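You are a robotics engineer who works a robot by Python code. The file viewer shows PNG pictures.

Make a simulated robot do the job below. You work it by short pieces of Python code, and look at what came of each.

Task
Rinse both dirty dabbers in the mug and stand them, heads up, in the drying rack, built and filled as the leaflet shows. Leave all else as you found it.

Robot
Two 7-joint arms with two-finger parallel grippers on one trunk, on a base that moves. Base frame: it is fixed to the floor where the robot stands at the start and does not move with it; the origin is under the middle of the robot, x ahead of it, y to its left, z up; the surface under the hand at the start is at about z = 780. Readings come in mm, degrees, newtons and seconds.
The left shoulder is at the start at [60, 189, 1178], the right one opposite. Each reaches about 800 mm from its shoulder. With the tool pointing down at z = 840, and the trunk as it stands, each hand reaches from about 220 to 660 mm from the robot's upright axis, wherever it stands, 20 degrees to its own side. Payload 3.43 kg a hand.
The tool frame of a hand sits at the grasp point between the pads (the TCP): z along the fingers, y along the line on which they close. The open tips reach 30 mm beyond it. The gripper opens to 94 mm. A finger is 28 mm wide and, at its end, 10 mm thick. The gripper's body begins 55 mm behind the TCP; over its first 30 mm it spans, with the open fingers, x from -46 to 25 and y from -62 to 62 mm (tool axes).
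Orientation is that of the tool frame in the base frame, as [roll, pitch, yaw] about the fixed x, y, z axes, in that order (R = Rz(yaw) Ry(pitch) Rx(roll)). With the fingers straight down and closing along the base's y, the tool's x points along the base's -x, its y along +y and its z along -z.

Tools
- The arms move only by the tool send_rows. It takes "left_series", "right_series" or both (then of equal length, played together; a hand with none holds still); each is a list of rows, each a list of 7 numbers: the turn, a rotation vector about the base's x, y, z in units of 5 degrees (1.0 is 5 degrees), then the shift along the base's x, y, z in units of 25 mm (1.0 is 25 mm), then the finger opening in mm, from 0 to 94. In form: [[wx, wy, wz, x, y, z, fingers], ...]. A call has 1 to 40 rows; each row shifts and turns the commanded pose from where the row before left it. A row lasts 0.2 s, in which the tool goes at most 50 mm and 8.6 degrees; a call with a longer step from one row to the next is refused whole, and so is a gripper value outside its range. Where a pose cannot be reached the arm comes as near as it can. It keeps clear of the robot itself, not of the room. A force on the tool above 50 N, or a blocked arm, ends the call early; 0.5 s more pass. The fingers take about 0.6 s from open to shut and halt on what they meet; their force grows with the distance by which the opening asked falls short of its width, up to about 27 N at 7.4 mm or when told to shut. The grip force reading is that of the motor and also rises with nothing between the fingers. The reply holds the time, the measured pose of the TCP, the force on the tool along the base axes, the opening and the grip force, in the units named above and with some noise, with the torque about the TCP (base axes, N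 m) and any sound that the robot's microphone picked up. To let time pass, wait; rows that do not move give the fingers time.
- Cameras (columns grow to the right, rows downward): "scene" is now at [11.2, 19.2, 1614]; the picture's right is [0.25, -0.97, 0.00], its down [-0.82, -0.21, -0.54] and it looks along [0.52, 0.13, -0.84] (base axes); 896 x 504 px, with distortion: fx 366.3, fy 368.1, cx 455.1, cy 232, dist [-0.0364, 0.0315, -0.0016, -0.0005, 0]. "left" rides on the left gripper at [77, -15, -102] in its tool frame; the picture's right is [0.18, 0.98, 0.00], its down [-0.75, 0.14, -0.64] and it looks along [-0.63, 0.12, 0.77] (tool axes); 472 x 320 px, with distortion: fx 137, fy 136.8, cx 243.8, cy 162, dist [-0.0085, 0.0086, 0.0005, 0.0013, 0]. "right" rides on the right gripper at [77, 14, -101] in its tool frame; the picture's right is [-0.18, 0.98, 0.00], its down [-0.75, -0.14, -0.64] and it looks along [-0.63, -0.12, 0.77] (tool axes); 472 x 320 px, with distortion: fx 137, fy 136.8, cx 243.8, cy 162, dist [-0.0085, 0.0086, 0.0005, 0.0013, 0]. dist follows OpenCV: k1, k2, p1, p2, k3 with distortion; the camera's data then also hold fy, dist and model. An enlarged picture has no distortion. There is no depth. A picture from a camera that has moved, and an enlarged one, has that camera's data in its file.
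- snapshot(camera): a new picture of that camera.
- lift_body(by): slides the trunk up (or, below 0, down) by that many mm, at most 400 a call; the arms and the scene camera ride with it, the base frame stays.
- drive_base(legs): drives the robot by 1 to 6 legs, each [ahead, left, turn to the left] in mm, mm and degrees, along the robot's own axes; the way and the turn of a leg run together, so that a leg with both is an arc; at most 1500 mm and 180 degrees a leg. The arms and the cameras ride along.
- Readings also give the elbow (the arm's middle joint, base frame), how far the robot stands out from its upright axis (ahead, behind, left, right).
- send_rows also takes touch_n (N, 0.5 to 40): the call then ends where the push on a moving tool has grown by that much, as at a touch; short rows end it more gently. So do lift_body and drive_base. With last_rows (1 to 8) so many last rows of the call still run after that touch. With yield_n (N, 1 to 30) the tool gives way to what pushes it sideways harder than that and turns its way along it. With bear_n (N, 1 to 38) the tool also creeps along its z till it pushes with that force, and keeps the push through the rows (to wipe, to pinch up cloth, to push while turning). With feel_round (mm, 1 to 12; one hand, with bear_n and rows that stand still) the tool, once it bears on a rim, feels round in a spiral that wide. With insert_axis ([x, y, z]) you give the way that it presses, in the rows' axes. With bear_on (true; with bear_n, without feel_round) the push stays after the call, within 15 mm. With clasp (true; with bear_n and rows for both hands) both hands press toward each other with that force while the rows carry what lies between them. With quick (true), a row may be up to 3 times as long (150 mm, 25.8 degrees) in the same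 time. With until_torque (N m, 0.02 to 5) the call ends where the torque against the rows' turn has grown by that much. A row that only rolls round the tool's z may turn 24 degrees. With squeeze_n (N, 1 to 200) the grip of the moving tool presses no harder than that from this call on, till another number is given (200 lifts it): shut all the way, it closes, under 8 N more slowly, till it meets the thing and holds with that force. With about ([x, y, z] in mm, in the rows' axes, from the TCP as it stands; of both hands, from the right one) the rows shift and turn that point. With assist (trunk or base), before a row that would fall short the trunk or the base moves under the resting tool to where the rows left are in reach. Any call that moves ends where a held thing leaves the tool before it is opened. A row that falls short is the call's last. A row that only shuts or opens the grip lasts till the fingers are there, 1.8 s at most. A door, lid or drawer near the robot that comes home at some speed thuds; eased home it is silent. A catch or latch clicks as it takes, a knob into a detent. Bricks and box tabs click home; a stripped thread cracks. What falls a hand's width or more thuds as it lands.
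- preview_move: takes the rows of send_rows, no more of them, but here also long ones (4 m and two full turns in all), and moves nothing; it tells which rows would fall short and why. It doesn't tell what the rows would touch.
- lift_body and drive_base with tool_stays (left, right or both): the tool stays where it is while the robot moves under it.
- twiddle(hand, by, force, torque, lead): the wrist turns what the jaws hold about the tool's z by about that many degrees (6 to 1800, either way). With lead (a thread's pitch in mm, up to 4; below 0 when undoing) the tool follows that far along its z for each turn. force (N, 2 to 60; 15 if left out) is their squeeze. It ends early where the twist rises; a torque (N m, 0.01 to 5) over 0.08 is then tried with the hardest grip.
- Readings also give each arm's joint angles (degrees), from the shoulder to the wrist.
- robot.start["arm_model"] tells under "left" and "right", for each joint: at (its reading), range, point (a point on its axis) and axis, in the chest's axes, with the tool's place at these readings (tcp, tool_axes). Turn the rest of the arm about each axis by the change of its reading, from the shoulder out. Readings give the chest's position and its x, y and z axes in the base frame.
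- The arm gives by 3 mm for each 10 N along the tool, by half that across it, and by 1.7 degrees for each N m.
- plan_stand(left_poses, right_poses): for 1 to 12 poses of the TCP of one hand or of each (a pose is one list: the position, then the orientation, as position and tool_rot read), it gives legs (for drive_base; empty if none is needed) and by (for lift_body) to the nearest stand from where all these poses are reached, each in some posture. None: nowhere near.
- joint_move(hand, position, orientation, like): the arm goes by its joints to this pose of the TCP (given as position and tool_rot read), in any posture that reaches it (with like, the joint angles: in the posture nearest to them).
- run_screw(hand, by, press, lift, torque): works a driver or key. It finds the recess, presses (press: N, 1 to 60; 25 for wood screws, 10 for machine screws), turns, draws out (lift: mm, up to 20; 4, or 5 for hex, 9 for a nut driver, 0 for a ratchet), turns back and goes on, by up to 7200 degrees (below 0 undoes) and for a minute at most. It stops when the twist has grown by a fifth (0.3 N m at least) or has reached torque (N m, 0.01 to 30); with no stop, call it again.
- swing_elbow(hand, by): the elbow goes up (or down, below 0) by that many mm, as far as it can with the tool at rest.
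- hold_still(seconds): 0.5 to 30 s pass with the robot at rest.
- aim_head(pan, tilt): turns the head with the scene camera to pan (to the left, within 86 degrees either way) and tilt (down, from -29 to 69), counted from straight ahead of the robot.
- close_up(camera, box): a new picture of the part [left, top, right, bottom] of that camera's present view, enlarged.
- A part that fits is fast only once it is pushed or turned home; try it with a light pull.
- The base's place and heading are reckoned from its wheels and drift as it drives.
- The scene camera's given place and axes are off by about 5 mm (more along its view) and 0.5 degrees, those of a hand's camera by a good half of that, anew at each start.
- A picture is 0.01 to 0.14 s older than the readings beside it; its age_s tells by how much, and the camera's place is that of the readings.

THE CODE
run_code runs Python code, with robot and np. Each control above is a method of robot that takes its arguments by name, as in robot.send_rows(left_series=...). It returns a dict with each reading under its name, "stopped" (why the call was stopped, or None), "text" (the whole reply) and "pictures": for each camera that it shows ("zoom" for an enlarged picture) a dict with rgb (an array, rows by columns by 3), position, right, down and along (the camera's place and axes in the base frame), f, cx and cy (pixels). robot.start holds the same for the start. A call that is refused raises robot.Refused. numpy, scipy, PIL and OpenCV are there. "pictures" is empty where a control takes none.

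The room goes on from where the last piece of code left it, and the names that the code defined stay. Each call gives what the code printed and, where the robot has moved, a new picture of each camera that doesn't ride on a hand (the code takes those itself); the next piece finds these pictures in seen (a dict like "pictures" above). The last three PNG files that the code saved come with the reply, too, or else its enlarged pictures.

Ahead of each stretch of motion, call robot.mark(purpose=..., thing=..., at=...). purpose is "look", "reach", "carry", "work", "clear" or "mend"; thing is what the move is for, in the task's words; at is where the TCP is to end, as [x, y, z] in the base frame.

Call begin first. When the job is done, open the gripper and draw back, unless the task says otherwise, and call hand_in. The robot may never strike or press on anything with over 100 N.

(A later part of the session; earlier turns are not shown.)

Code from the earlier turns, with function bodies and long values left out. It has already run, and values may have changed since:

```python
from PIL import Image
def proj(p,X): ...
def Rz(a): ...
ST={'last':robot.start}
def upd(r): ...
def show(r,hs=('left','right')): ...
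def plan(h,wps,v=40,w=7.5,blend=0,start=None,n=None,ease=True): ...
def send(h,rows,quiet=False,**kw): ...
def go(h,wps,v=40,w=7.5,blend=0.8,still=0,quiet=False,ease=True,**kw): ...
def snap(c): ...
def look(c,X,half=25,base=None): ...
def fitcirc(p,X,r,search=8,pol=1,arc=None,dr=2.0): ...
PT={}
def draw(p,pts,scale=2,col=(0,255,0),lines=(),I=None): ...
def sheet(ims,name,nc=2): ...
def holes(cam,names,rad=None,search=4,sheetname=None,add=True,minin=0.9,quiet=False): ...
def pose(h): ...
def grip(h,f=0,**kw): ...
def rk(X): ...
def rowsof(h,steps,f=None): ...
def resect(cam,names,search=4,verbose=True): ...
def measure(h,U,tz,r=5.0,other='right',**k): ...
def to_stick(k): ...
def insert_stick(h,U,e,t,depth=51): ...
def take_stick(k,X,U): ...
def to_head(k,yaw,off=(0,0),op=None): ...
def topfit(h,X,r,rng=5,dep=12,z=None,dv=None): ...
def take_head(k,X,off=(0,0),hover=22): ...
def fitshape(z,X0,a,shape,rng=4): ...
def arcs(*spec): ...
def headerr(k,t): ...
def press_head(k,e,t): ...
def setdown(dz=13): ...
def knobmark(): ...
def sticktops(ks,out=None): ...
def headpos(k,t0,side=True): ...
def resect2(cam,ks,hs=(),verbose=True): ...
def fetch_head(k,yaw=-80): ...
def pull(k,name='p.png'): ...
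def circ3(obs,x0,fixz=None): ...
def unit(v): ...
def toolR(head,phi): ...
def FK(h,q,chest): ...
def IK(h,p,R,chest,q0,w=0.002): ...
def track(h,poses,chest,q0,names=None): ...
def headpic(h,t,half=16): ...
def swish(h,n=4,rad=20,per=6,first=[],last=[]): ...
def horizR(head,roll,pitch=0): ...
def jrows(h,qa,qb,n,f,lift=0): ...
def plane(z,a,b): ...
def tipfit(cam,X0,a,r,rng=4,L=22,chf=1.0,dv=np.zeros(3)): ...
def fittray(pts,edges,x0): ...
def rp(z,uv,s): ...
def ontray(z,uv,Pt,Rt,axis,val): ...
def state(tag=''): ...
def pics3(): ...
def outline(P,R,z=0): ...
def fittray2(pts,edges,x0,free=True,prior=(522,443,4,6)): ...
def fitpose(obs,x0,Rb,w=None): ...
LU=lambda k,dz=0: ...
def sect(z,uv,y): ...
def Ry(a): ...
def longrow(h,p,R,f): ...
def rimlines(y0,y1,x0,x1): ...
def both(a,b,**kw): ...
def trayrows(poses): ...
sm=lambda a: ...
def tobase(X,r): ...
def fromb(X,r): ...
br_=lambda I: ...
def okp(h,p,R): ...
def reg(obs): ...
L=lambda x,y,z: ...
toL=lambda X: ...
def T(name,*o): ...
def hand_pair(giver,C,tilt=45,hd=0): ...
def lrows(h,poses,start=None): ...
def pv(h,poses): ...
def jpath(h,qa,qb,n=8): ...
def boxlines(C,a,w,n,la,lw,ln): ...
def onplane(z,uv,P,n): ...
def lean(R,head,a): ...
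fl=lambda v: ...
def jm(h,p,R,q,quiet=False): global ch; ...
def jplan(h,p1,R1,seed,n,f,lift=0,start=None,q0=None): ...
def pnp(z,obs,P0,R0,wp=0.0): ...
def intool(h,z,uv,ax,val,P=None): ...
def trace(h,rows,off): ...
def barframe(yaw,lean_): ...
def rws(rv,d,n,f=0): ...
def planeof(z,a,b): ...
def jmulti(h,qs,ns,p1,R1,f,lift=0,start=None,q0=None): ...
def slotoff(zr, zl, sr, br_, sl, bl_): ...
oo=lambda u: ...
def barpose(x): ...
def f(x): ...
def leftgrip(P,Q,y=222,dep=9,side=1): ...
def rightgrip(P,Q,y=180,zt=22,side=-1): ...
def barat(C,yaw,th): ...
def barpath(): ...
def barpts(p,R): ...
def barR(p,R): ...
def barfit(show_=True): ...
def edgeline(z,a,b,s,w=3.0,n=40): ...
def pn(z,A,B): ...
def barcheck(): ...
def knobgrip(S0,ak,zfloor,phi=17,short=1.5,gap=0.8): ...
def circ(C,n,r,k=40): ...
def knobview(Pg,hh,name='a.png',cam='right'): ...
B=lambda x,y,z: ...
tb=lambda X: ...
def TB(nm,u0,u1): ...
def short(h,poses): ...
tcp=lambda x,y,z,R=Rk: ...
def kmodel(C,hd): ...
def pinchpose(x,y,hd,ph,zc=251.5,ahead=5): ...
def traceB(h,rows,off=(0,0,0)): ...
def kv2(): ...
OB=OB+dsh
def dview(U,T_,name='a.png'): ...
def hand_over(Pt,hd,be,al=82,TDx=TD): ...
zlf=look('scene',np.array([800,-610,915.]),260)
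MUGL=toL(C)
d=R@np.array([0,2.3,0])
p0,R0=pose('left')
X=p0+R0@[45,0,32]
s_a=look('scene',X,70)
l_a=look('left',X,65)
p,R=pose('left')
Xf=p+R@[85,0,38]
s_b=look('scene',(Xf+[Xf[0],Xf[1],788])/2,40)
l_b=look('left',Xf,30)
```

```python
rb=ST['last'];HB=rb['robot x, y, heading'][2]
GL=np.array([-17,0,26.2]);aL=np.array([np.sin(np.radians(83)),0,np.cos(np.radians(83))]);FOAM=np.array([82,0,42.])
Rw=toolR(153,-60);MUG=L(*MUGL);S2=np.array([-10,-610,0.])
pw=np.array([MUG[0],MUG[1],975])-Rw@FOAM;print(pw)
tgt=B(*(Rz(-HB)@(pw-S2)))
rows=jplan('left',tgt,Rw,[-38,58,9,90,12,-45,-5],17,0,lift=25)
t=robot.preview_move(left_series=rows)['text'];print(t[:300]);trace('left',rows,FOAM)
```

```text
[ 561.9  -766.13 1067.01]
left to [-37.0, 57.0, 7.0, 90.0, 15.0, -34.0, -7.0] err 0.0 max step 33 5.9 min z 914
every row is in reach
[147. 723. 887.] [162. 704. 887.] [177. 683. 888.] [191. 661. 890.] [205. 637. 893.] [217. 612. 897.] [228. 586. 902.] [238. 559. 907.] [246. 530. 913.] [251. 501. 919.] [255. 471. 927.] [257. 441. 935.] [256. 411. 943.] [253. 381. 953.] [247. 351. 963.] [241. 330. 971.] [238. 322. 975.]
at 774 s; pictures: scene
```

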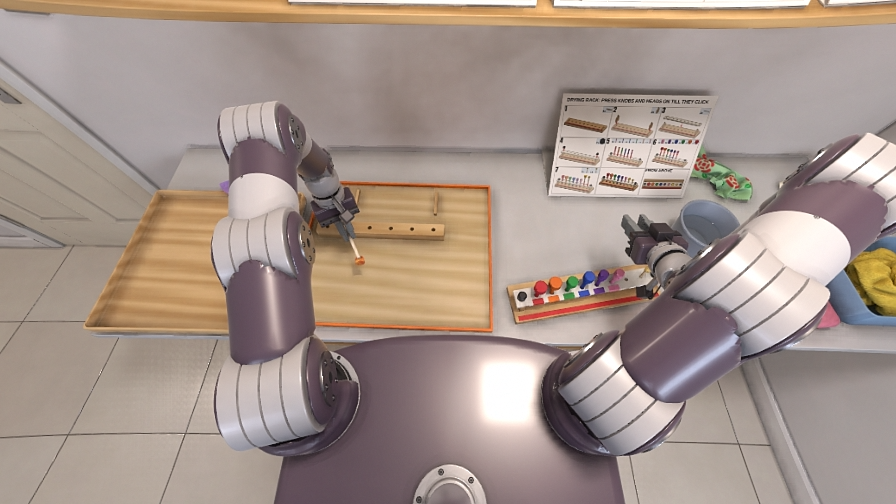

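```python
robot.mark(purpose='carry',thing='large dabber (to the mug)',at=fl(pw))
r=send('left',rows)
if r['stopped'] is None and r['left_width']>5:
    d=Rz(-HB)@(S2-np.array([*rb['robot x, y, heading'][:2],0]))
    r=upd(robot.drive_base(legs=[[float(d[0]),float(d[1]),0]]));show(r);print(r['robot x, y, heading'],r['chest position'],r['stands out']);ch=np.array(r['chest position'])
    p,R=pose('left');print(p+R@FOAM-MUG)
    o=holes('scene',['U7'],search=12,add=False,minin=0.7)
    up=np.array([0,0,1.])
    sheet([draw(snap('left'),[p+R@FOAM],2,lines=[circ(MUG,up,68.5)]),draw(look('scene',MUG+[0,0,30],90),[p+R@FOAM],1,lines=[circ(MUG,up,68.5)]),draw(snap('right'),[p+R@FOAM],2,lines=[circ(MUG,up,68.5)])],'a.png')
```

```text
t 779.0 stopped: None
  left [634.5, -275.2, 1068.9] [179.2, 59.8, 152.2] F [0.6, -0.6, 0.0] T [0.02, 0.0, 0.0] w 6.4 g 24.8 J [-37.6, 37.3, 48.1, 57.8, 21.9, -24.2, -15.3]
  > left joints allow a turn about the tool's z of: [340.0, -60.0]
t 782.3 stopped: None
  left [569.8, -756.8, 1070.0] [179.5, 59.8, 152.9] F [1.0, 1.0, 0.4] T [-0.01, -0.03, 0.02] w 6.4 g 24.3 J [-37.5, 37.1, 48.3, 57.9, 21.7, -24.3, -15.1]
  right [411.9, -993.2, 1040.1] [-179.3, 61.9, -177.0] F [0.2, 0.1, 0.6] T [0.0, 0.05, 0.01] w 25.7 g 0.1 J [51.8, 49.4, 13.5, 125.6, -49.9, -67.2, -7.7]
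[-5.6, -600.4, 0.9] [-2.9, -600.9, 1265.1] [608.0, 258.0, 280.0, 485.0]
[ 8.28  7.06 57.6 ]
  scene U7 [ 439.79 -544.03  838.1 ] d [3.52 7.83 0.  ] r 4.71
at 783 s; pictures: scene, a.png
```

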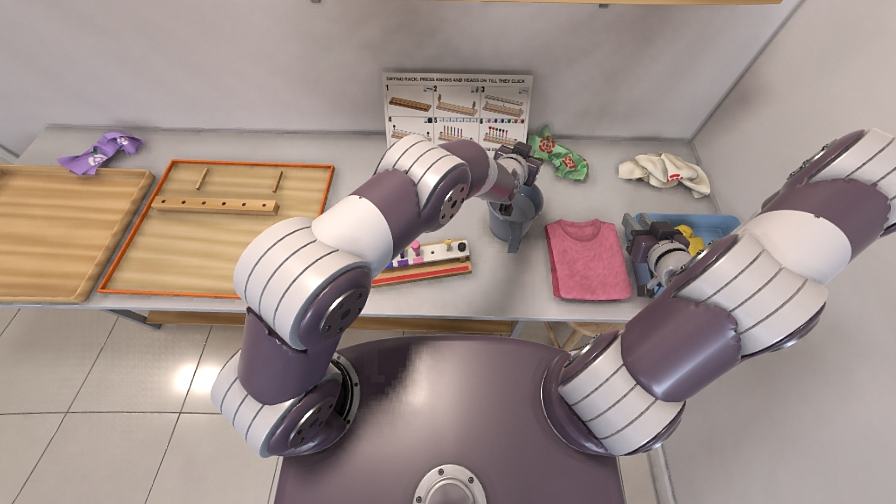

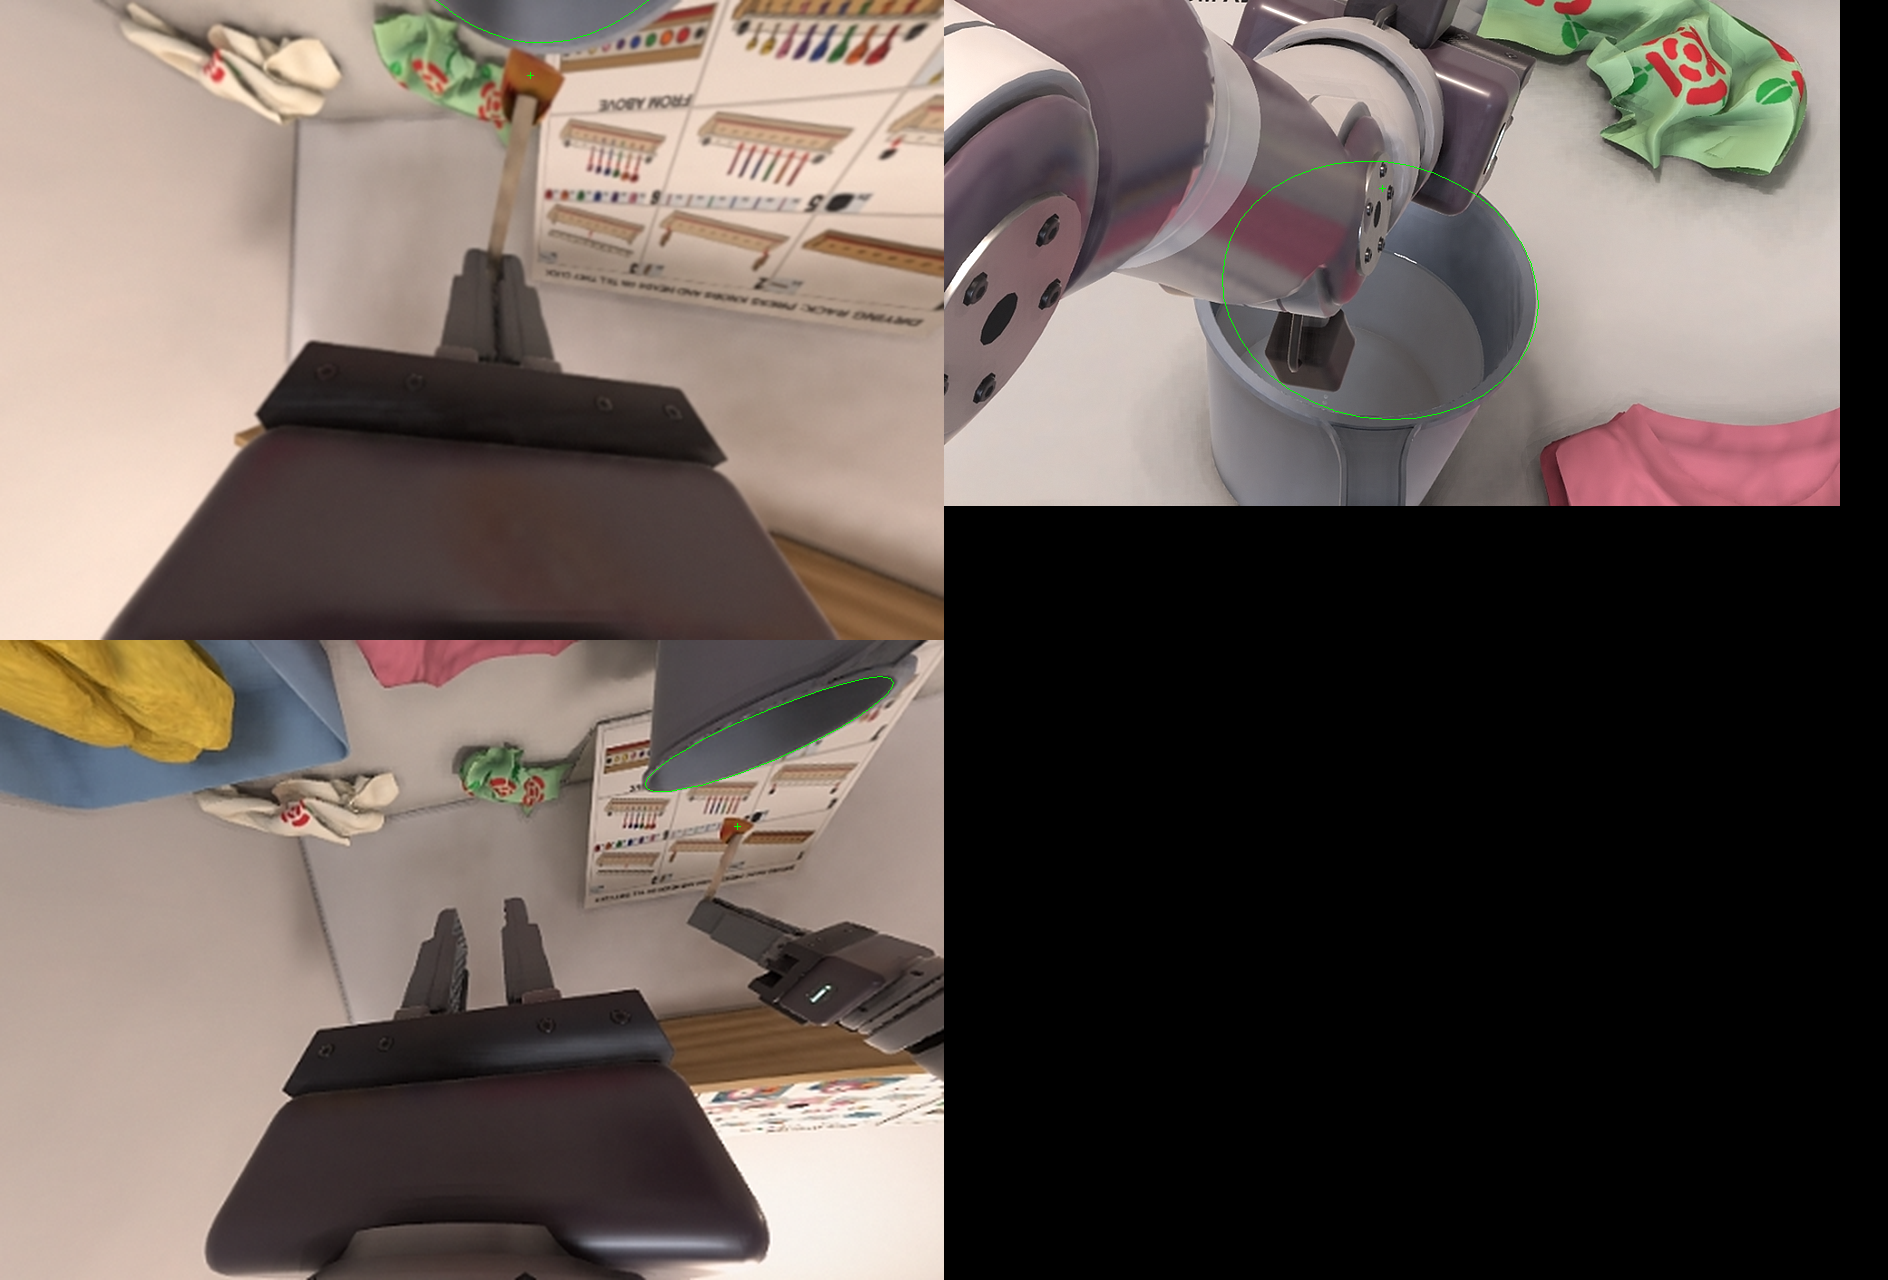

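```python
dsh=o['U7']-PT['U7'];OB=OB+dsh
for k in PT: PT[k]=PT[k]+dsh
C,r_,e_,inl=fitcirc(look('scene',L(*MUGL),90),L(*MUGL),68.5,6);print(C,r_,inl,L(*MUGL));MUG=L(*MUGL)
Rw=toolR(146,-48);u=np.array([np.cos(np.radians(146)),np.sin(np.radians(146)),0])
fw=MUG+u*10;fw[2]=842;pw=fw-Rw@FOAM
for nm,q in [('cam',(77,-15,-101)),('corner',(14,0,30)),('corner2',(-14,0,30)),('body',(25,0,-55))]:
    X=pw+Rw@np.array(q,float);print(nm,np.round(np.linalg.norm((X-MUG)[:2])),np.round(X[2]))
W=[(pw+[0,0,85],Rw),(pw,Rw)];print(short('left',W+[(pw+[20,0,0],Rw),(pw+[0,-20,0],Rw)]))
robot.mark(purpose='work',thing='large dabber (rinse in the mug)',at=fl(pw))
r=go('left',W,v=18,w=4)
p,R=pose('left')
sheet([draw(look('right',MUG+[-30,20,20],130),[p+R@FOAM],2),draw(snap('left'),[],2)],'a.png')
```

```text
[ 559.7  -757.35  919.  ] 69.02002195613764 0.5833333333333334 [ 561.3 -756.2  919. ]
cam 114.0 941.0
corner 27.0 901.0
corner2 45.0 921.0
body 44.0 949.0
ok
t 785.0 stopped: None
  left [573.0, -762.2, 932.6] [-179.8, 48.2, 146.2] F [0.0, -0.5, -1.0] T [0.03, -0.02, 0.0] w 6.4 g 24.4 J [-34.7, 61.8, 42.3, 39.3, -1.7, -11.7, 1.6]
  > left joints allow a turn about the tool's z of: [170.0, -170.0]
at 785 s; pictures: scene, a.png
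```

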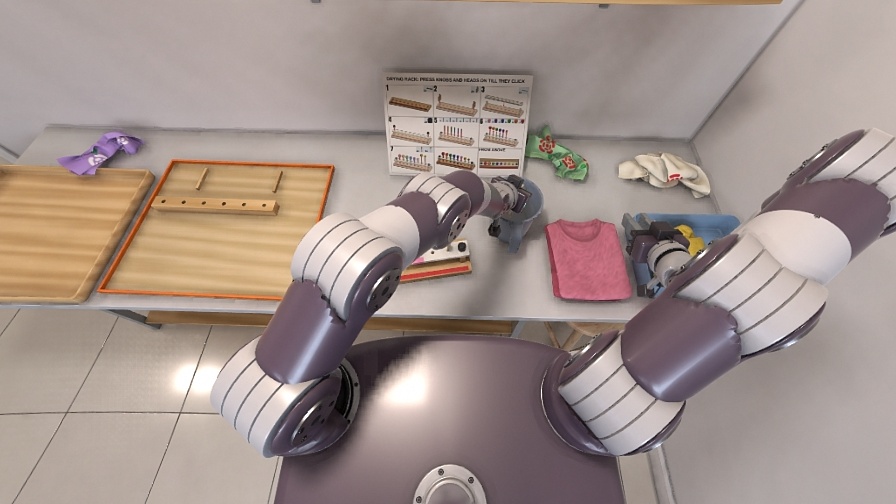

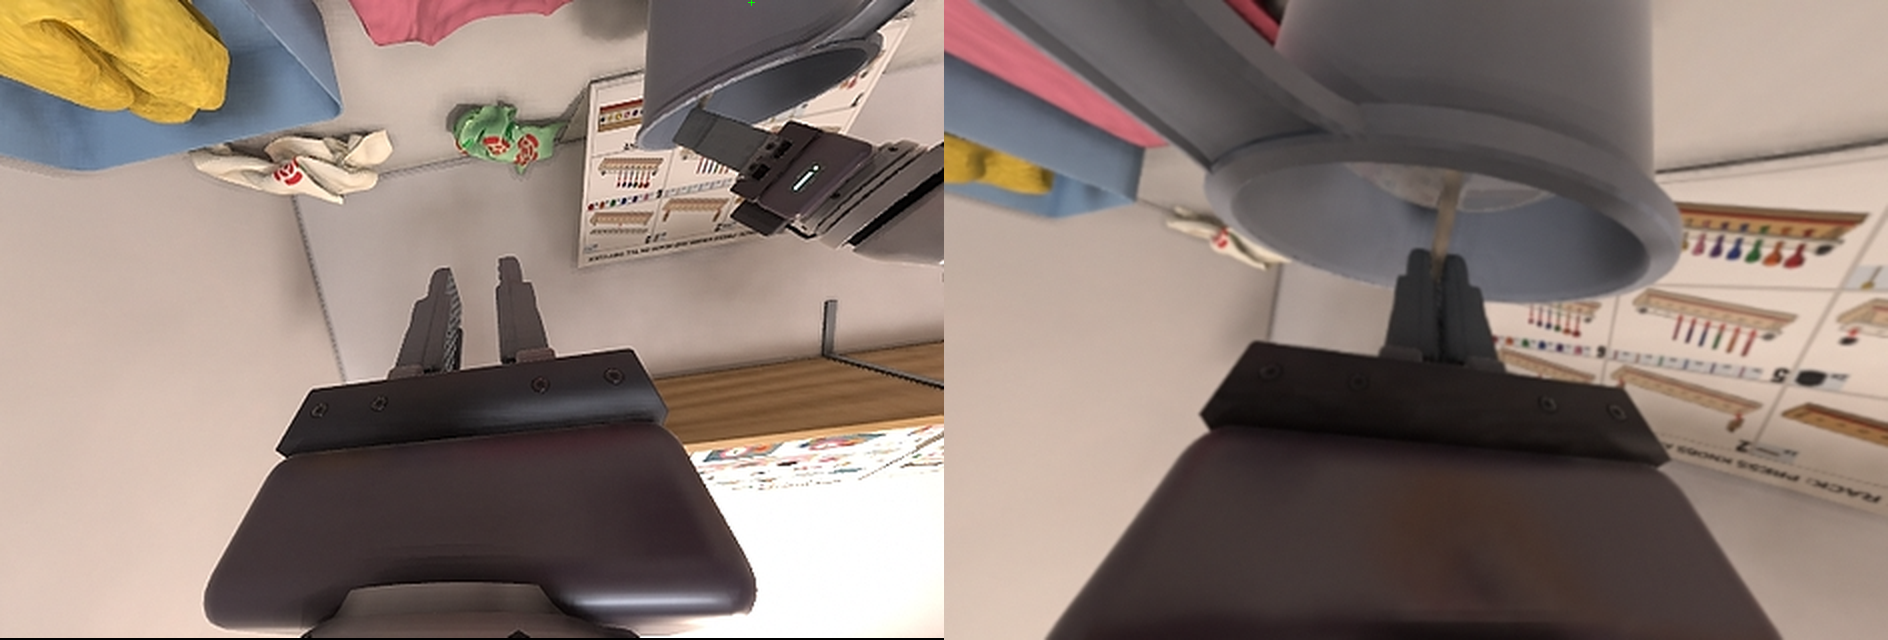

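```python
def swrows(n,rad,per,off):
    P=[np.zeros(3)]+[off+np.array([np.cos(a),np.sin(a),0])*rad for a in np.radians(146)+np.arange(n*per+1)*2*np.pi/per]+[off]
    return [[0,0,0]+[float(x) for x in (b-a)/25]+[0.] for a,b in zip(P,P[1:])]
rows=swrows(6,18,6,u*5+[0,0,-2]);t=robot.preview_move(left_series=rows)['text'];print(len(rows),t[:300])
if 'every row' in t:
    r=send('left',rows)
    sheet([draw(look('right',MUG+[-30,20,20],130),[],2),draw(look('left',MUG+[0,0,-40],40),[],2)],'a.png')
```

```text
38 every row is in reach
t 793.3 stopped: None
  left [569.4, -758.5, 931.0] [-179.8, 47.9, 146.1] F [0.9, 0.2, 1.6] T [0.0, 0.04, -0.03] w 6.4 g 24.7 J [-34.6, 58.5, 52.9, 29.0, -2.3, -8.4, 2.2]
  > left joints allow a turn about the tool's z of: [330.0, -170.0]
at 794 s; pictures: scene, a.png
```

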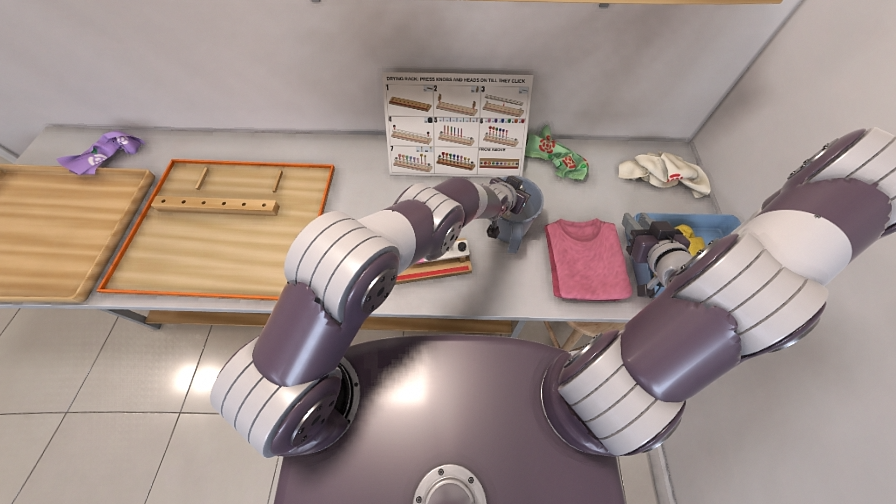

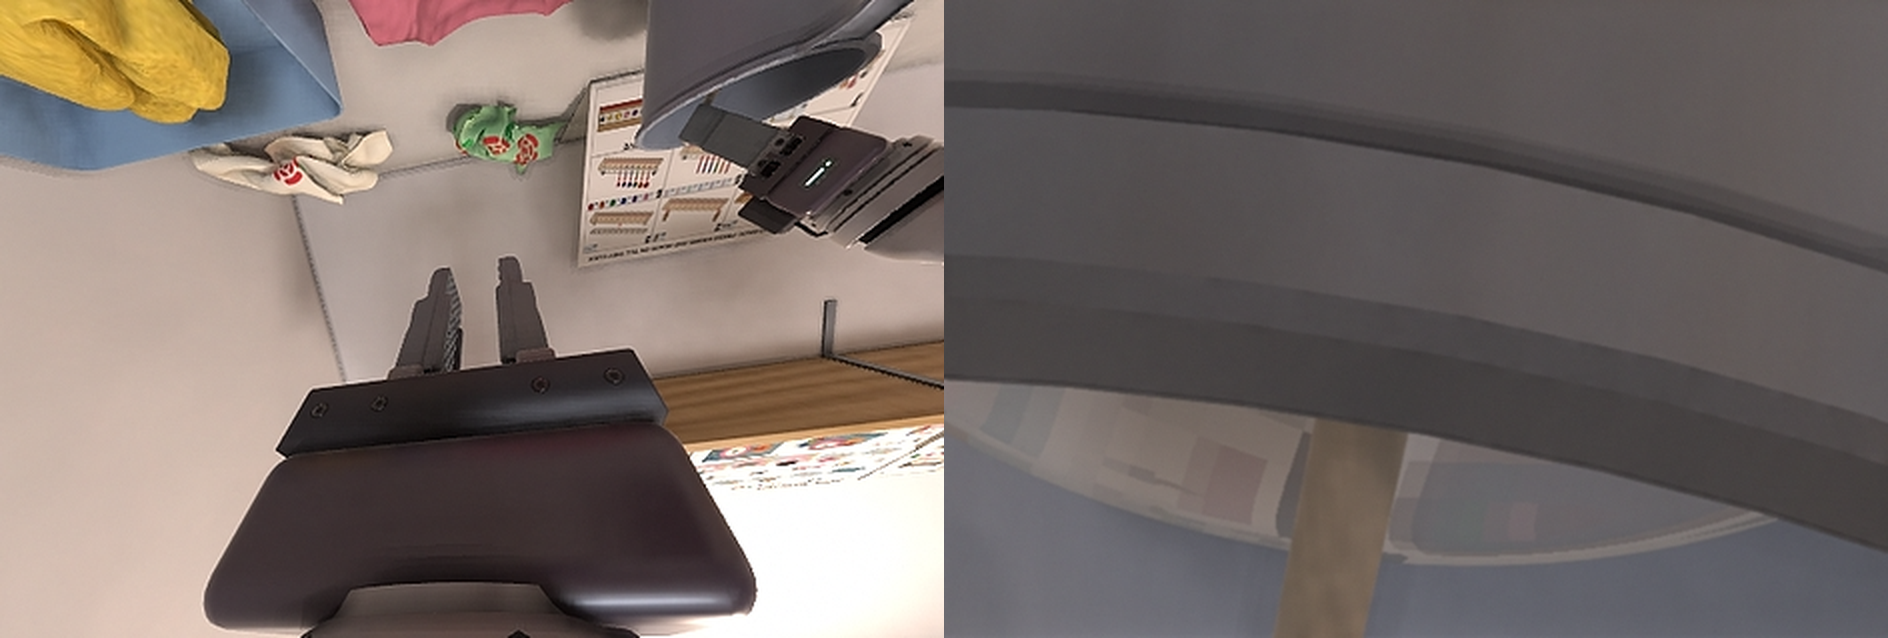

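```python
p,R=pose('left')
r=go('left',[(p+[0,0,108],R)],v=20,still=6)
p,R=pose('left');Xf=p+R@FOAM
sheet([draw(look('right',Xf,25),[],2),draw(look('left',Xf,22),[],2)],'a.png')
```

```text
t 796.2 stopped: None
  left [568.4, -759.0, 1035.1] [-179.9, 47.9, 146.0] F [-1.0, 0.3, 1.1] T [0.02, -0.01, 0.0] w 6.4 g 24.7 J [-34.8, 39.2, 54.1, 43.0, -3.0, -4.3, 3.0]
  > left joints allow a turn about the tool's z of: [330.0, -330.0]
at 796 s; pictures: scene, a.png
```

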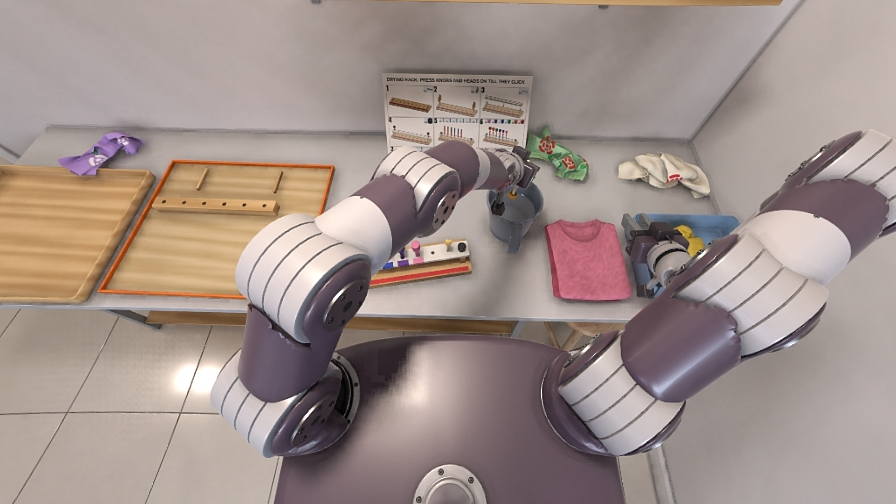

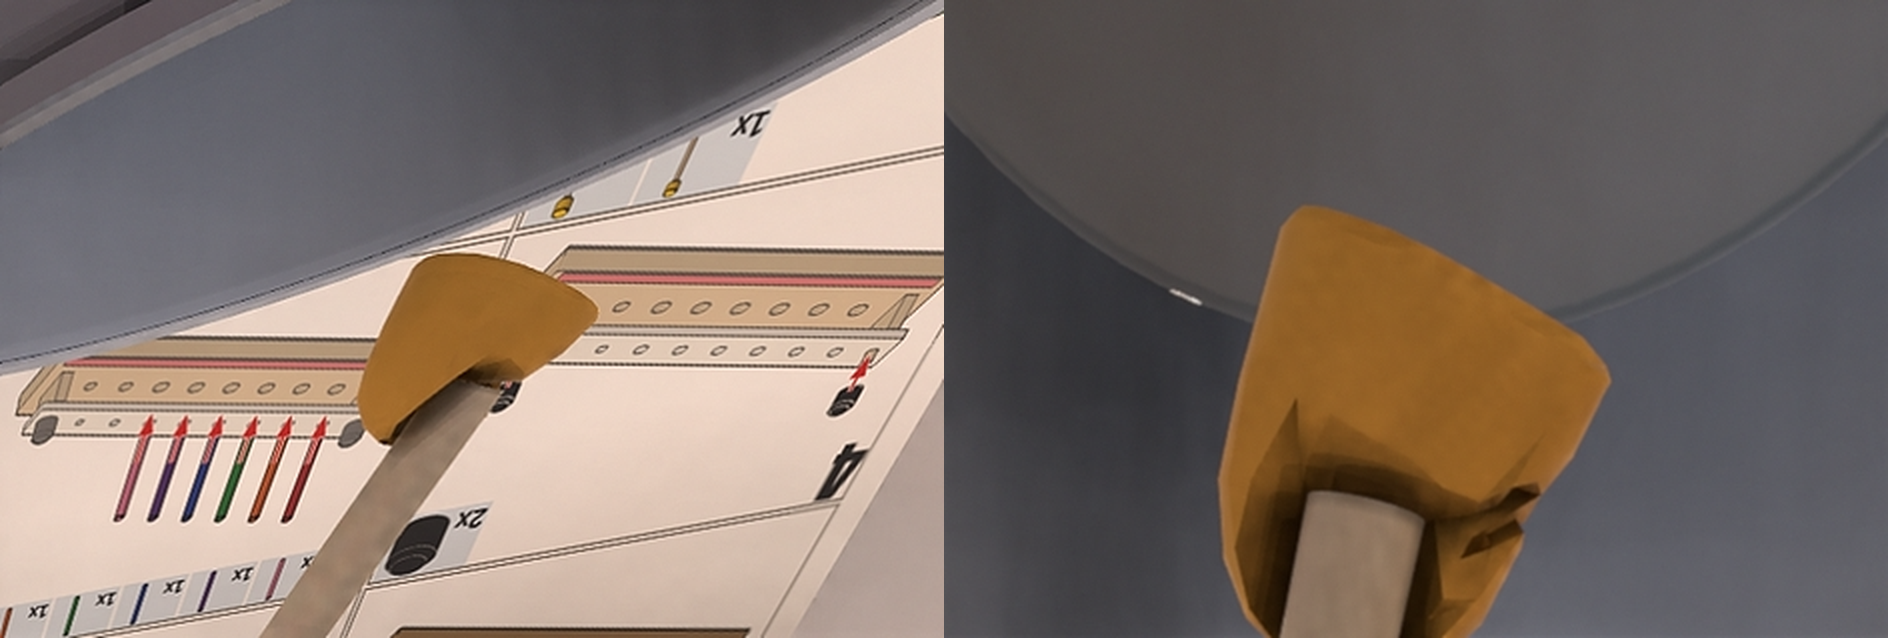

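```python
z1=look('scene',Xf,10);z2=look('scene',PT['U8']+[0,0,42],10)
def crop(z,X,k=4):
    uv=proj(z,X);return Image.fromarray(z['rgb']).crop((uv[0]-472/k,uv[1]-320/k,uv[0]+472/k,uv[1]+320/k)).resize((944,640),Image.BICUBIC)
import cv2
for z,X in((z1,Xf),(z2,PT['U8']+[0,0,42])):
    uv=proj(z,X).astype(int);pt=z['rgb'][uv[1]-30:uv[1]+30,uv[0]-30:uv[0]+30];hsv=cv2.cvtColor(np.ascontiguousarray(pt),cv2.COLOR_RGB2HSV_FULL).reshape(-1,3).astype(float);m=(hsv[:,1]>110)&(hsv[:,2]>60)
    print(m.sum(),np.percentile(hsv[m,0]*360/256,[5,50,95]),np.median(hsv[m,1:],0))
zr=look('right',p+R@[35,0,32],60);zl=look('left',p+R@[45,0,32],60)
sheet([crop(z1,Xf),crop(z2,PT['U8']+[0,0,42]),draw(zr,[p+R@GL,p+R@(GL+aL*90.5)],2),draw(zl,[p+R@(GL+aL*90.5)],2)],'a.png')
```

```text
1680 [32.34 33.75 33.75] [181. 153.]
1357 [32.34 39.38 40.78] [130. 220.]
at 796 s; pictures: a.png
```

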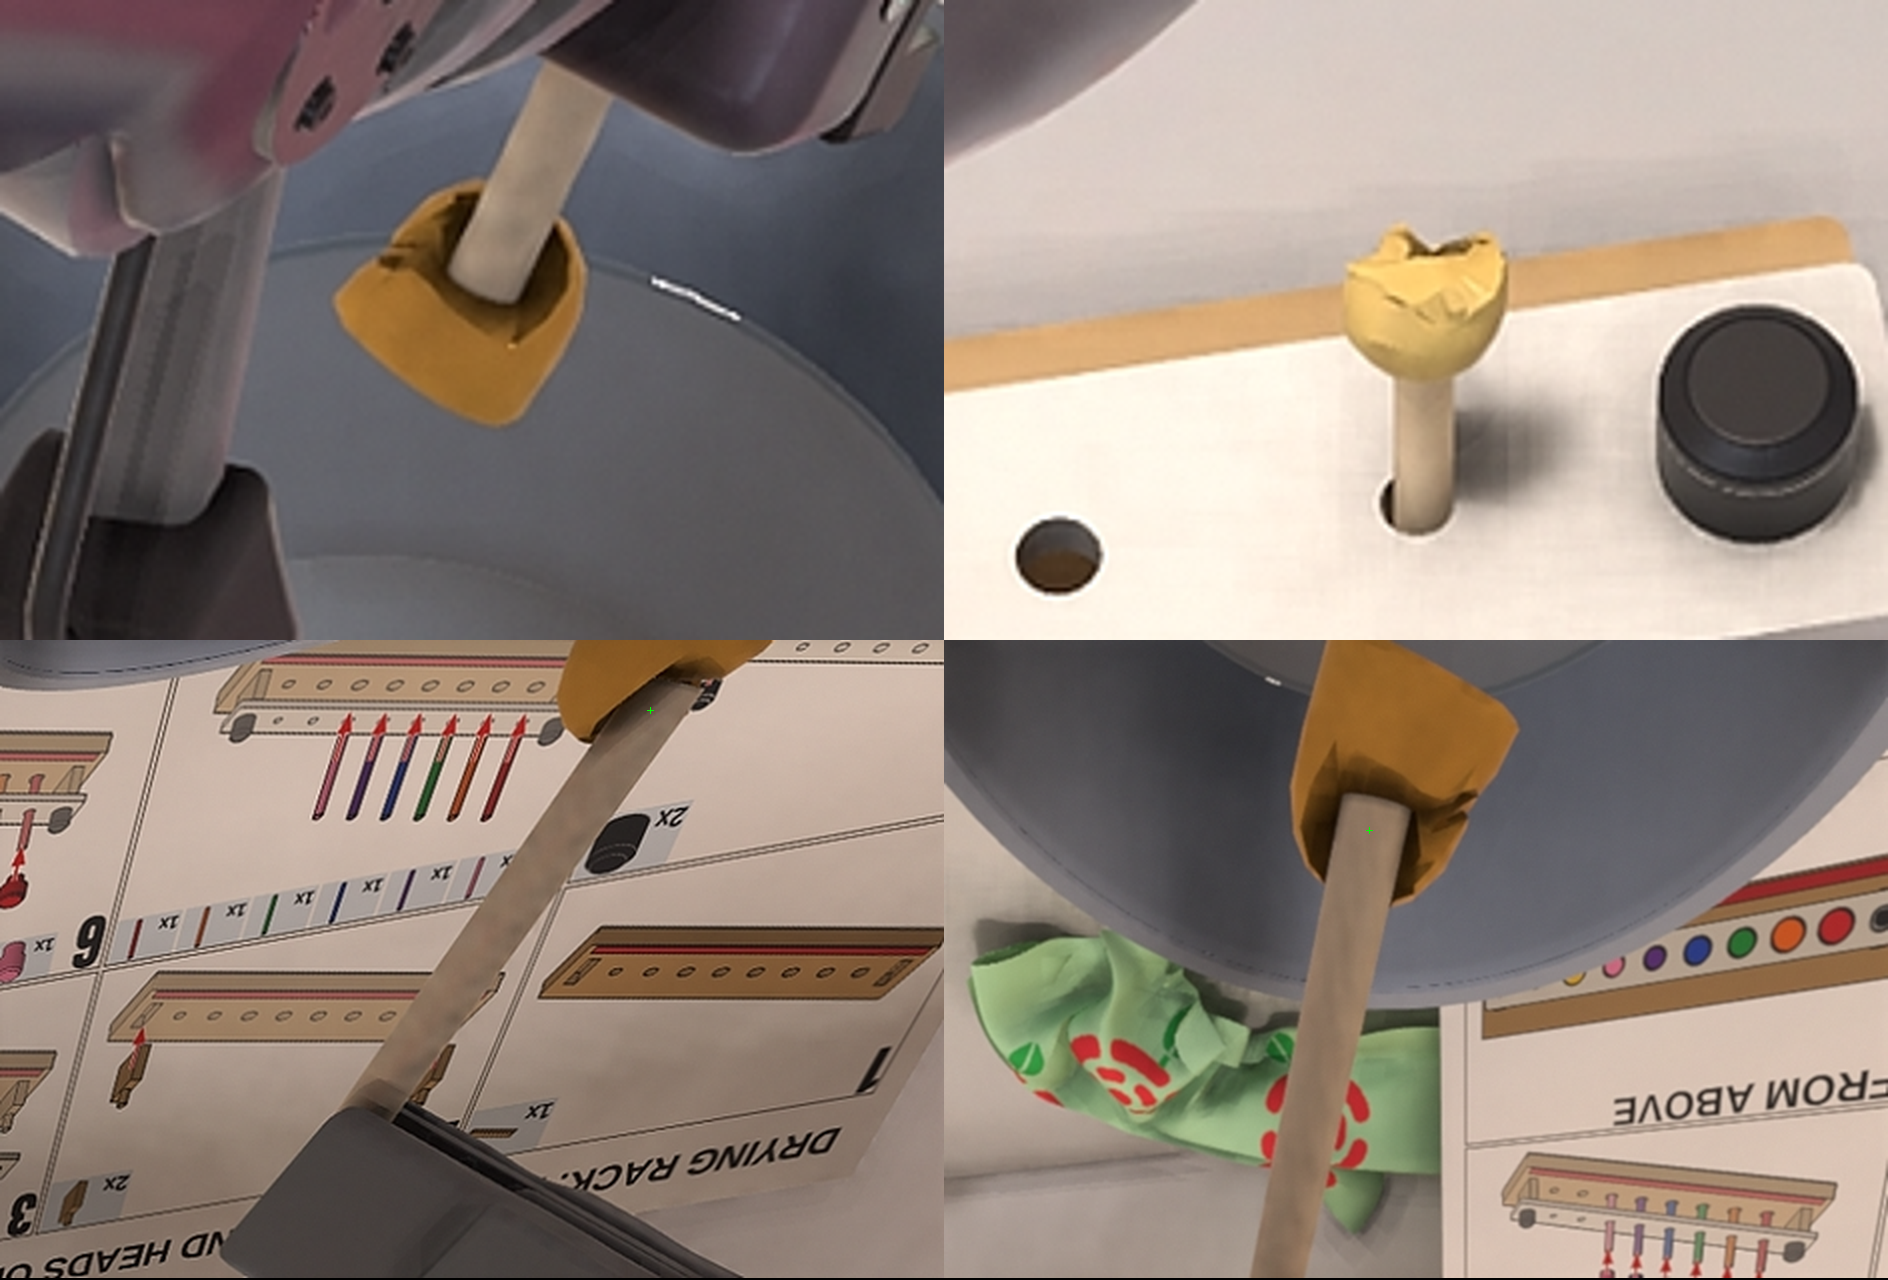

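```python
def hue(z,X,w=30,smin=110):
    uv=proj(z,X).astype(int);pt=z['rgb'][max(uv[1]-w,0):uv[1]+w,max(uv[0]-w,0):uv[0]+w].reshape(-1,3).astype(float)
    mx=pt.max(1);mn=pt.min(1);m=((mx-mn)/np.maximum(mx,1)*255>smin)&(mx>60)&(pt[:,0]==mx);pt=pt[m]
    h=60*(pt[:,1]-pt[:,2])/(pt[:,0]-pt[:,2]);return m.sum(),np.round(np.percentile(h,[5,50,95]),1),np.round(np.median(pt,0))
H0={c:hue(look(c,Xf,22),Xf+R@[4,0,0]) for c in ('scene','left','right')};print(H0)
print('small',hue(z2,PT['U8']+[0,0,42]))
a=zlf['rgb'];Image.fromarray(a).crop((170,290,700,400)).resize((1590,330),Image.BICUBIC).save('a.png')
for (u_,v_) in [(296,323),(310,326),(467,335),(480,338),(636,355),(651,356),(380,317),(558,354)]:
    pt=a[v_-1:v_+2,u_-1:u_+2].reshape(-1,3).astype(float).mean(0);print(u_,v_,pt,60*(pt[1]-pt[2])/(pt[0]-pt[2]))
```

```text
{'scene': (np.int64(1605), array([31.4, 33.3, 34.1]), array([153., 105.,  44.])), 'left': (np.int64(3383), array([31.6, 32.1, 32.9]), array([153., 101.,  40.])), 'right': (np.int64(2779), array([31.5, 32.1, 32.9]), array([156., 103.,  42.]))}
small (np.int64(1362), array([31.8, 38.9, 41.2]), array([220., 180., 112.]))
296 323 [158.67 121.    41.78] 40.66539923954373
310 326 [146.22 115.33  41.22] 42.349206349206355
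467 335 [170.22 133.67  51.11] 41.585820895522374
480 338 [158.44 128.22  53.44] 42.73015873015873
636 355 [198.89 154.11  32.89] 43.81526104417671
651 356 [204.44 164.67  61.67] 43.284046692607
380 317 [142.56  52.22  54.56] -1.5909090909090928
558 354 [207.44  91.78  39.67] 18.63576158940397
at 796 s; pictures: a.png
```

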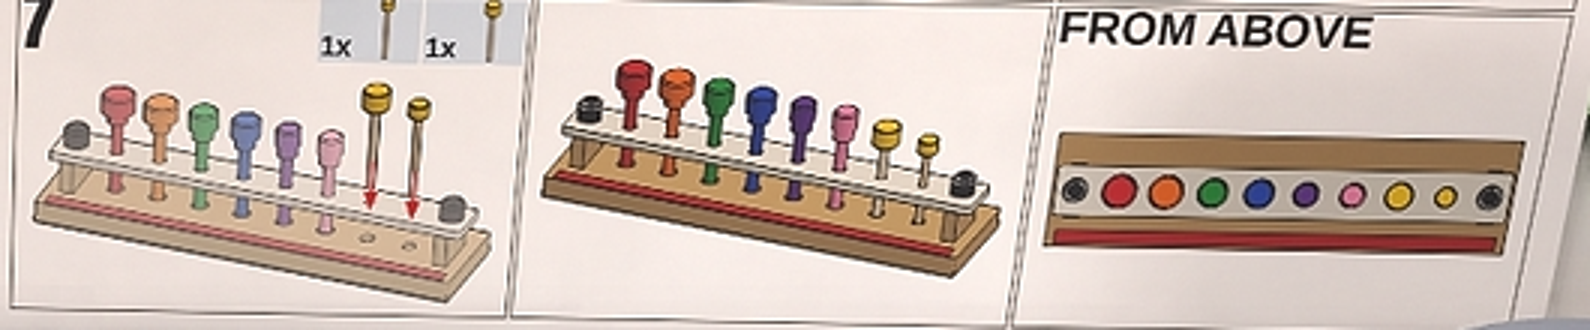

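```python
pup,Rup=pose('left')
robot.mark(purpose='work',thing='large dabber (rinse in the mug)',at=fl(pup+[0,0,-106]))
rows=plan('left',[(pup+[0,0,-106],Rup)],v=22)+swrows(5,18,6,np.zeros(3))
t=robot.preview_move(left_series=rows)['text'];print(len(rows),t[:300])
if 'every row' in t and len(rows)<=40:
    r=send('left',rows)
    r=go('left',[(pup,Rup)],v=20,still=6)
    p,R=pose('left');Xf=p+R@FOAM
    H1={c:hue(look(c,Xf,22),Xf+R@[4,0,0]) for c in ('scene','left','right')};print(H1)
    sheet([draw(look('right',Xf,25),[],2),crop(look('scene',Xf,10),Xf)],'a.png')
```

```text
39 every row is in reach
t 804.6 stopped: None
  left [567.0, -760.7, 931.1] [-179.9, 47.9, 146.0] F [-0.4, 0.2, -0.2] T [0.0, 0.0, 0.02] w 6.6 g 24.5 J [-35.1, 58.2, 52.0, 31.2, -0.1, -9.5, 0.2]
  > left joints allow a turn about the tool's z of: [170.0, -330.0]
t 807.2 stopped: None
  left [569.5, -759.0, 1037.6] [-179.9, 47.9, 146.0] F [0.0, 0.1, -0.5] T [-0.03, 0.0, 0.02] w 6.6 g 24.6 J [-34.7, 38.2, 54.8, 42.4, -4.5, -3.5, 4.4]
  > left joints allow a turn about the tool's z of: [330.0, -330.0]
{'scene': (np.int64(1535), array([31.9, 33.3, 34.1]), array([152., 105.,  44.])), 'left': (np.int64(3204), array([31.4, 32.1, 32.7]), array([152., 100.,  40.])), 'right': (np.int64(2589), array([31.6, 32.2, 33. ]), array([150.,  99.,  40.]))}
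at 807 s; pictures: scene, a.png
```

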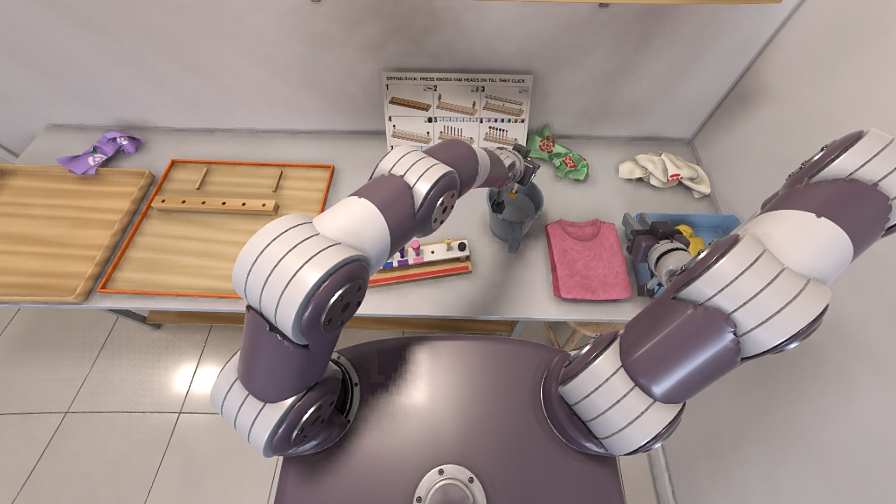

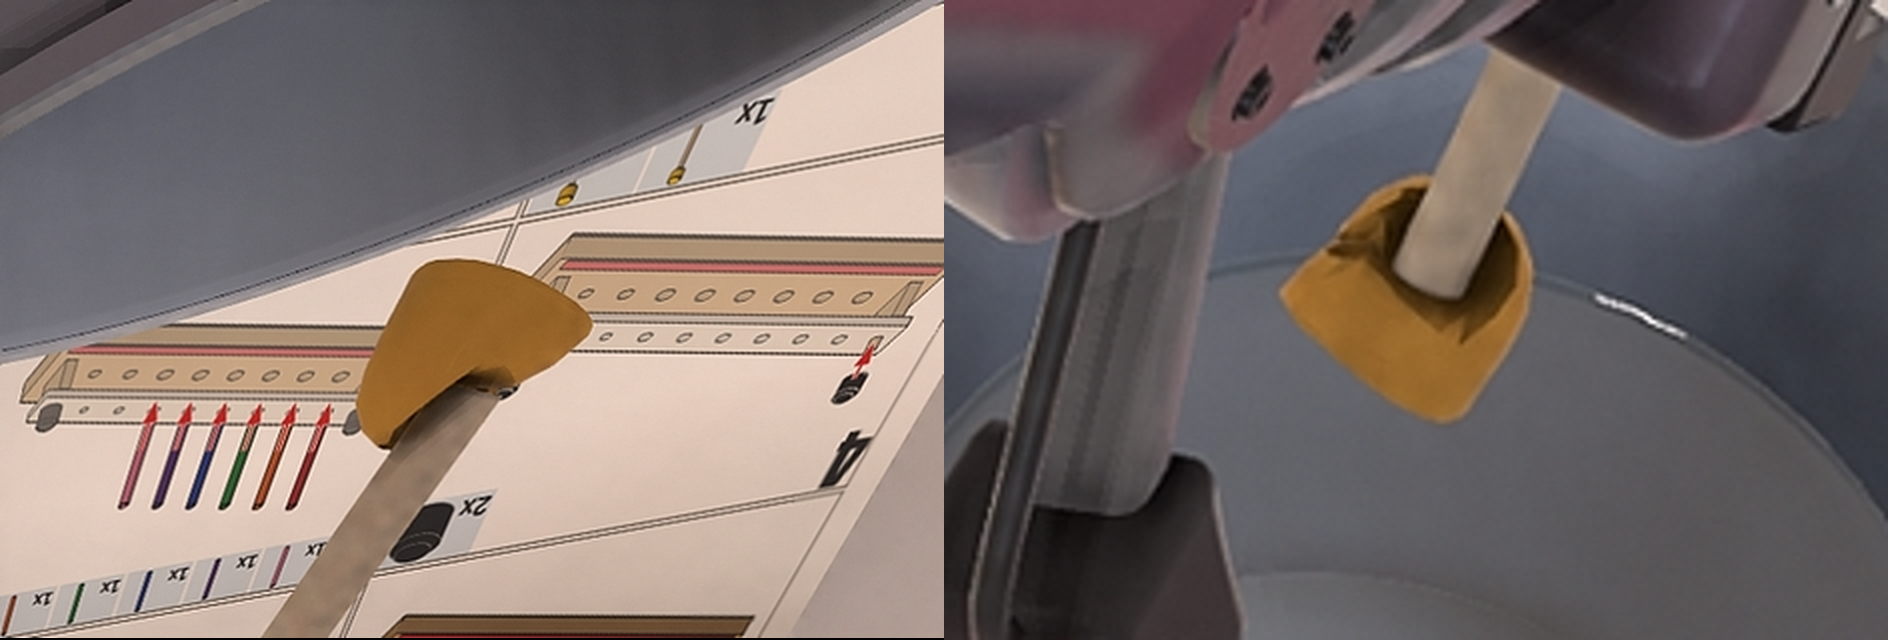

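```python
GL=np.array([-16,0,26.3]);TD7=np.array([56.6,0,47.9]);ch=np.array(ST['last']['chest position'])
Pt=np.array([478,-585,1050.]);(plH,RLH),(prH,RRH),aH=hand_over(Pt,-78,30,al=83,TDx=TD7)
print(plH,prH)
p,R=pose('left');pb=p+[-10,8,45]
r0=plan('left',[(pb,R)],n=2,ease=False);qb=track('left',[(pb,R)],ch,ST['last']['left_joint angles'])
rl=r0+jplan('left',plH,RLH,[-7,43,8,103,73,38,42],19,0,lift=15,start=(pb,R),q0=qb)
preR=prH-RRH[:,2]*60
rr=jplan('right',preR,RRH,[-8,53,20,126,-21,-97,55],14,24)
rr=[[0]*6+[26.]]*(len(rl)-len(rr))+rr
trace('left',rl,FOAM);trace('right',rr,(0,0,30));trace('right',rr,(77,14,-101))
fin=plan('right',[(prH,RRH,24)],v=15,start=(preR,RRH))
print(robot.preview_move(left_series=rl+[[0]*7]*len(fin),right_series=rr+fin)['text'][:600])
```

```text
[ 477.37 -582.02 1080.63] [ 467.98 -649.48 1085.21]
left 0 [-34.0, 29.0, 55.0, 51.0, -7.0, -3.0, 7.0] err 0.0 worst 0.0
left to [-7.0, 41.0, 7.0, 105.0, 71.0, 37.0, 46.0] err 0.0 max step 20 8.6 min z 1059
right to [-2.0, 47.0, 24.0, 135.0, -29.0, -102.0, 49.0] err 0.0 max step 30 5.2 min z 1041
[  67. -136.  971.] [  63. -131.  994.] [  61. -124.  992.] [  55. -110.  990.] [ 49. -98. 990.] [ 41. -88. 990.] [ 34. -80. 993.] [ 26. -73. 996.] [  19.  -68. 1000.] [  12.  -65. 1006.] [   7.  -63. 1012.] [   3.  -62. 1020.] [   0.  -62. 1028.] [  -1.  -62. 1036.] [   0.  -63. 1046.] [   3.  -63. 1055.] [   7.  -63. 1065.] [  14.  -62. 1076.] [  22.  -61. 1086.] [  29.  -58. 1093.] [  32.  -57. 1096.] 
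[ -83. -364. 1024.] [ -83. -364. 1024.] [ -83. -364. 1024.] [ -83. -364. 1024.] [ -83. -364. 1024.] [ -83. -364. 1024.] [ -83. -364. 1024.] [ -74. -351. 1027.] [ -57. -326. 1032.] [ -42. -300. 1038.] [ -30. -273. 1043.] [ -20. -247. 1048.] [ -13. -220. 1053.] [  -8. -193. 1059.] [  -5. -167. 1064.] [  -4. -140. 1069.] [  -5. -115. 1075.] [  -8.  -90. 1080.] [ -13.  -65. 1085.] [ -17.  -49. 1089.] [ -19.  -42. 1091.] 
[-232. -329. 1019.] [-232. -329. 1019.] [-232. -329. 1019.] [-232. -329. 1019.] [-232. -329. 1019.] [-232. -329. 1019.] [-232. -329. 1019.] [-222. -317. 1019.] [-205. -291. 1022.] [-190. -265. 1025.] [-178. -238. 1030.] [-168. -212. 1034.] [-161. -185. 1040.] [-156. -159. 1046.] [-153. -134. 1053.] [-153. -109. 1060.] [-154.  -85. 1067.] [-158.  -62. 1075.] [-163.  -40. 1083.] [-168.  -26. 1089.] [-170.  -20. 1092.] 
every row is in reach
at 807 s; pictures: scene
```

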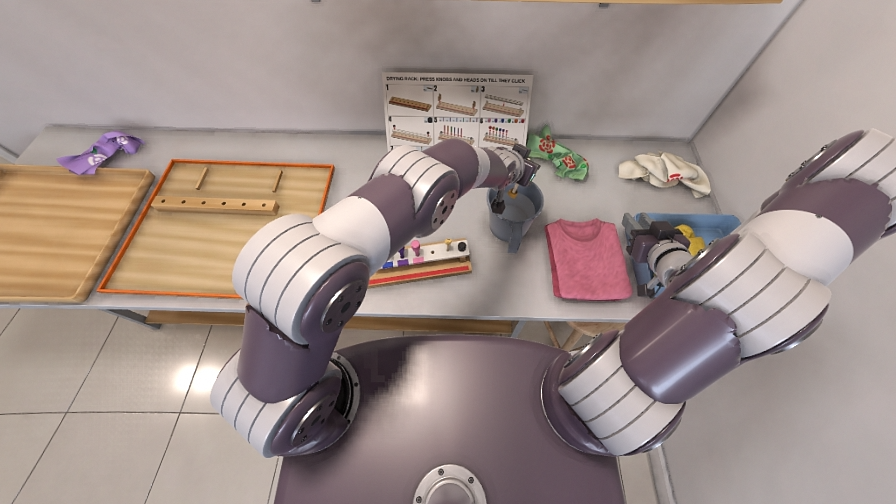

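```python
rl=r0+jplan('left',plH,RLH,[-7,43,8,103,73,38,42],21,0,lift=15,start=(pb,R),q0=qb)+[[0]*7]*4
preR=prH-RRH[:,2]*62
rr=jplan('right',preR,RRH,[-8,53,20,126,-21,-97,55],14,24)
rr=[[0]*6+[26.]]*(len(rl)-len(rr))+rr
t=robot.preview_move(left_series=rl,right_series=rr)['text'];print(t[:300])
if 'every row' in t:
    robot.mark(purpose='carry',thing='large dabber (hand it over to turn it head-up)',at=fl(plH))
    r=both(rl,rr)
    p,R=pose('left');A_=p+R@GL;E_=p+R@(GL+aL*93.5)
    zr=look('right',(A_+E_)/2,55);zl=look('left',(A_+E_)/2,55);zs=look('scene',(A_+E_)/2,50)
    sheet([draw(zr,[A_,E_,(A_+E_)/2],2),draw(zl,[A_,E_,(A_+E_)/2],2),draw(zs,[A_,E_],1)],'a.png')
```

```text
left to [-7.0, 41.0, 7.0, 105.0, 71.0, 37.0, 46.0] err 0.0 max step 18 7.7 min z 1059
right to [-2.0, 47.0, 24.0, 136.0, -29.0, -102.0, 49.0] err 0.0 max step 30 5.2 min z 1041
every row is in reach
t 813.8 stopped: None
  left [476.5, -581.7, 1080.0] [-180.0, -37.0, -78.0] F [-0.3, 1.2, -0.4] T [-0.01, -0.02, 0.01] w 6.6 g 23.9 J [-8.1, 16.2, 55.9, 69.7, 59.5, 41.2, 61.8]
  right [416.7, -682.8, 1096.0] [102.2, 27.6, 126.7] F [1.0, 0.1, 0.6] T [0.04, -0.03, -0.02] w 24.5 g 0.2 J [0.0, 47.3, 24.8, 135.2, -30.4, -103.0, 48.2]
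  > left joints allow a turn about the tool's z of: [250.0, -120.0]
  > right joints allow a turn about the tool's z of: [120.0, -220.0]
at 814 s; pictures: scene, a.png
```

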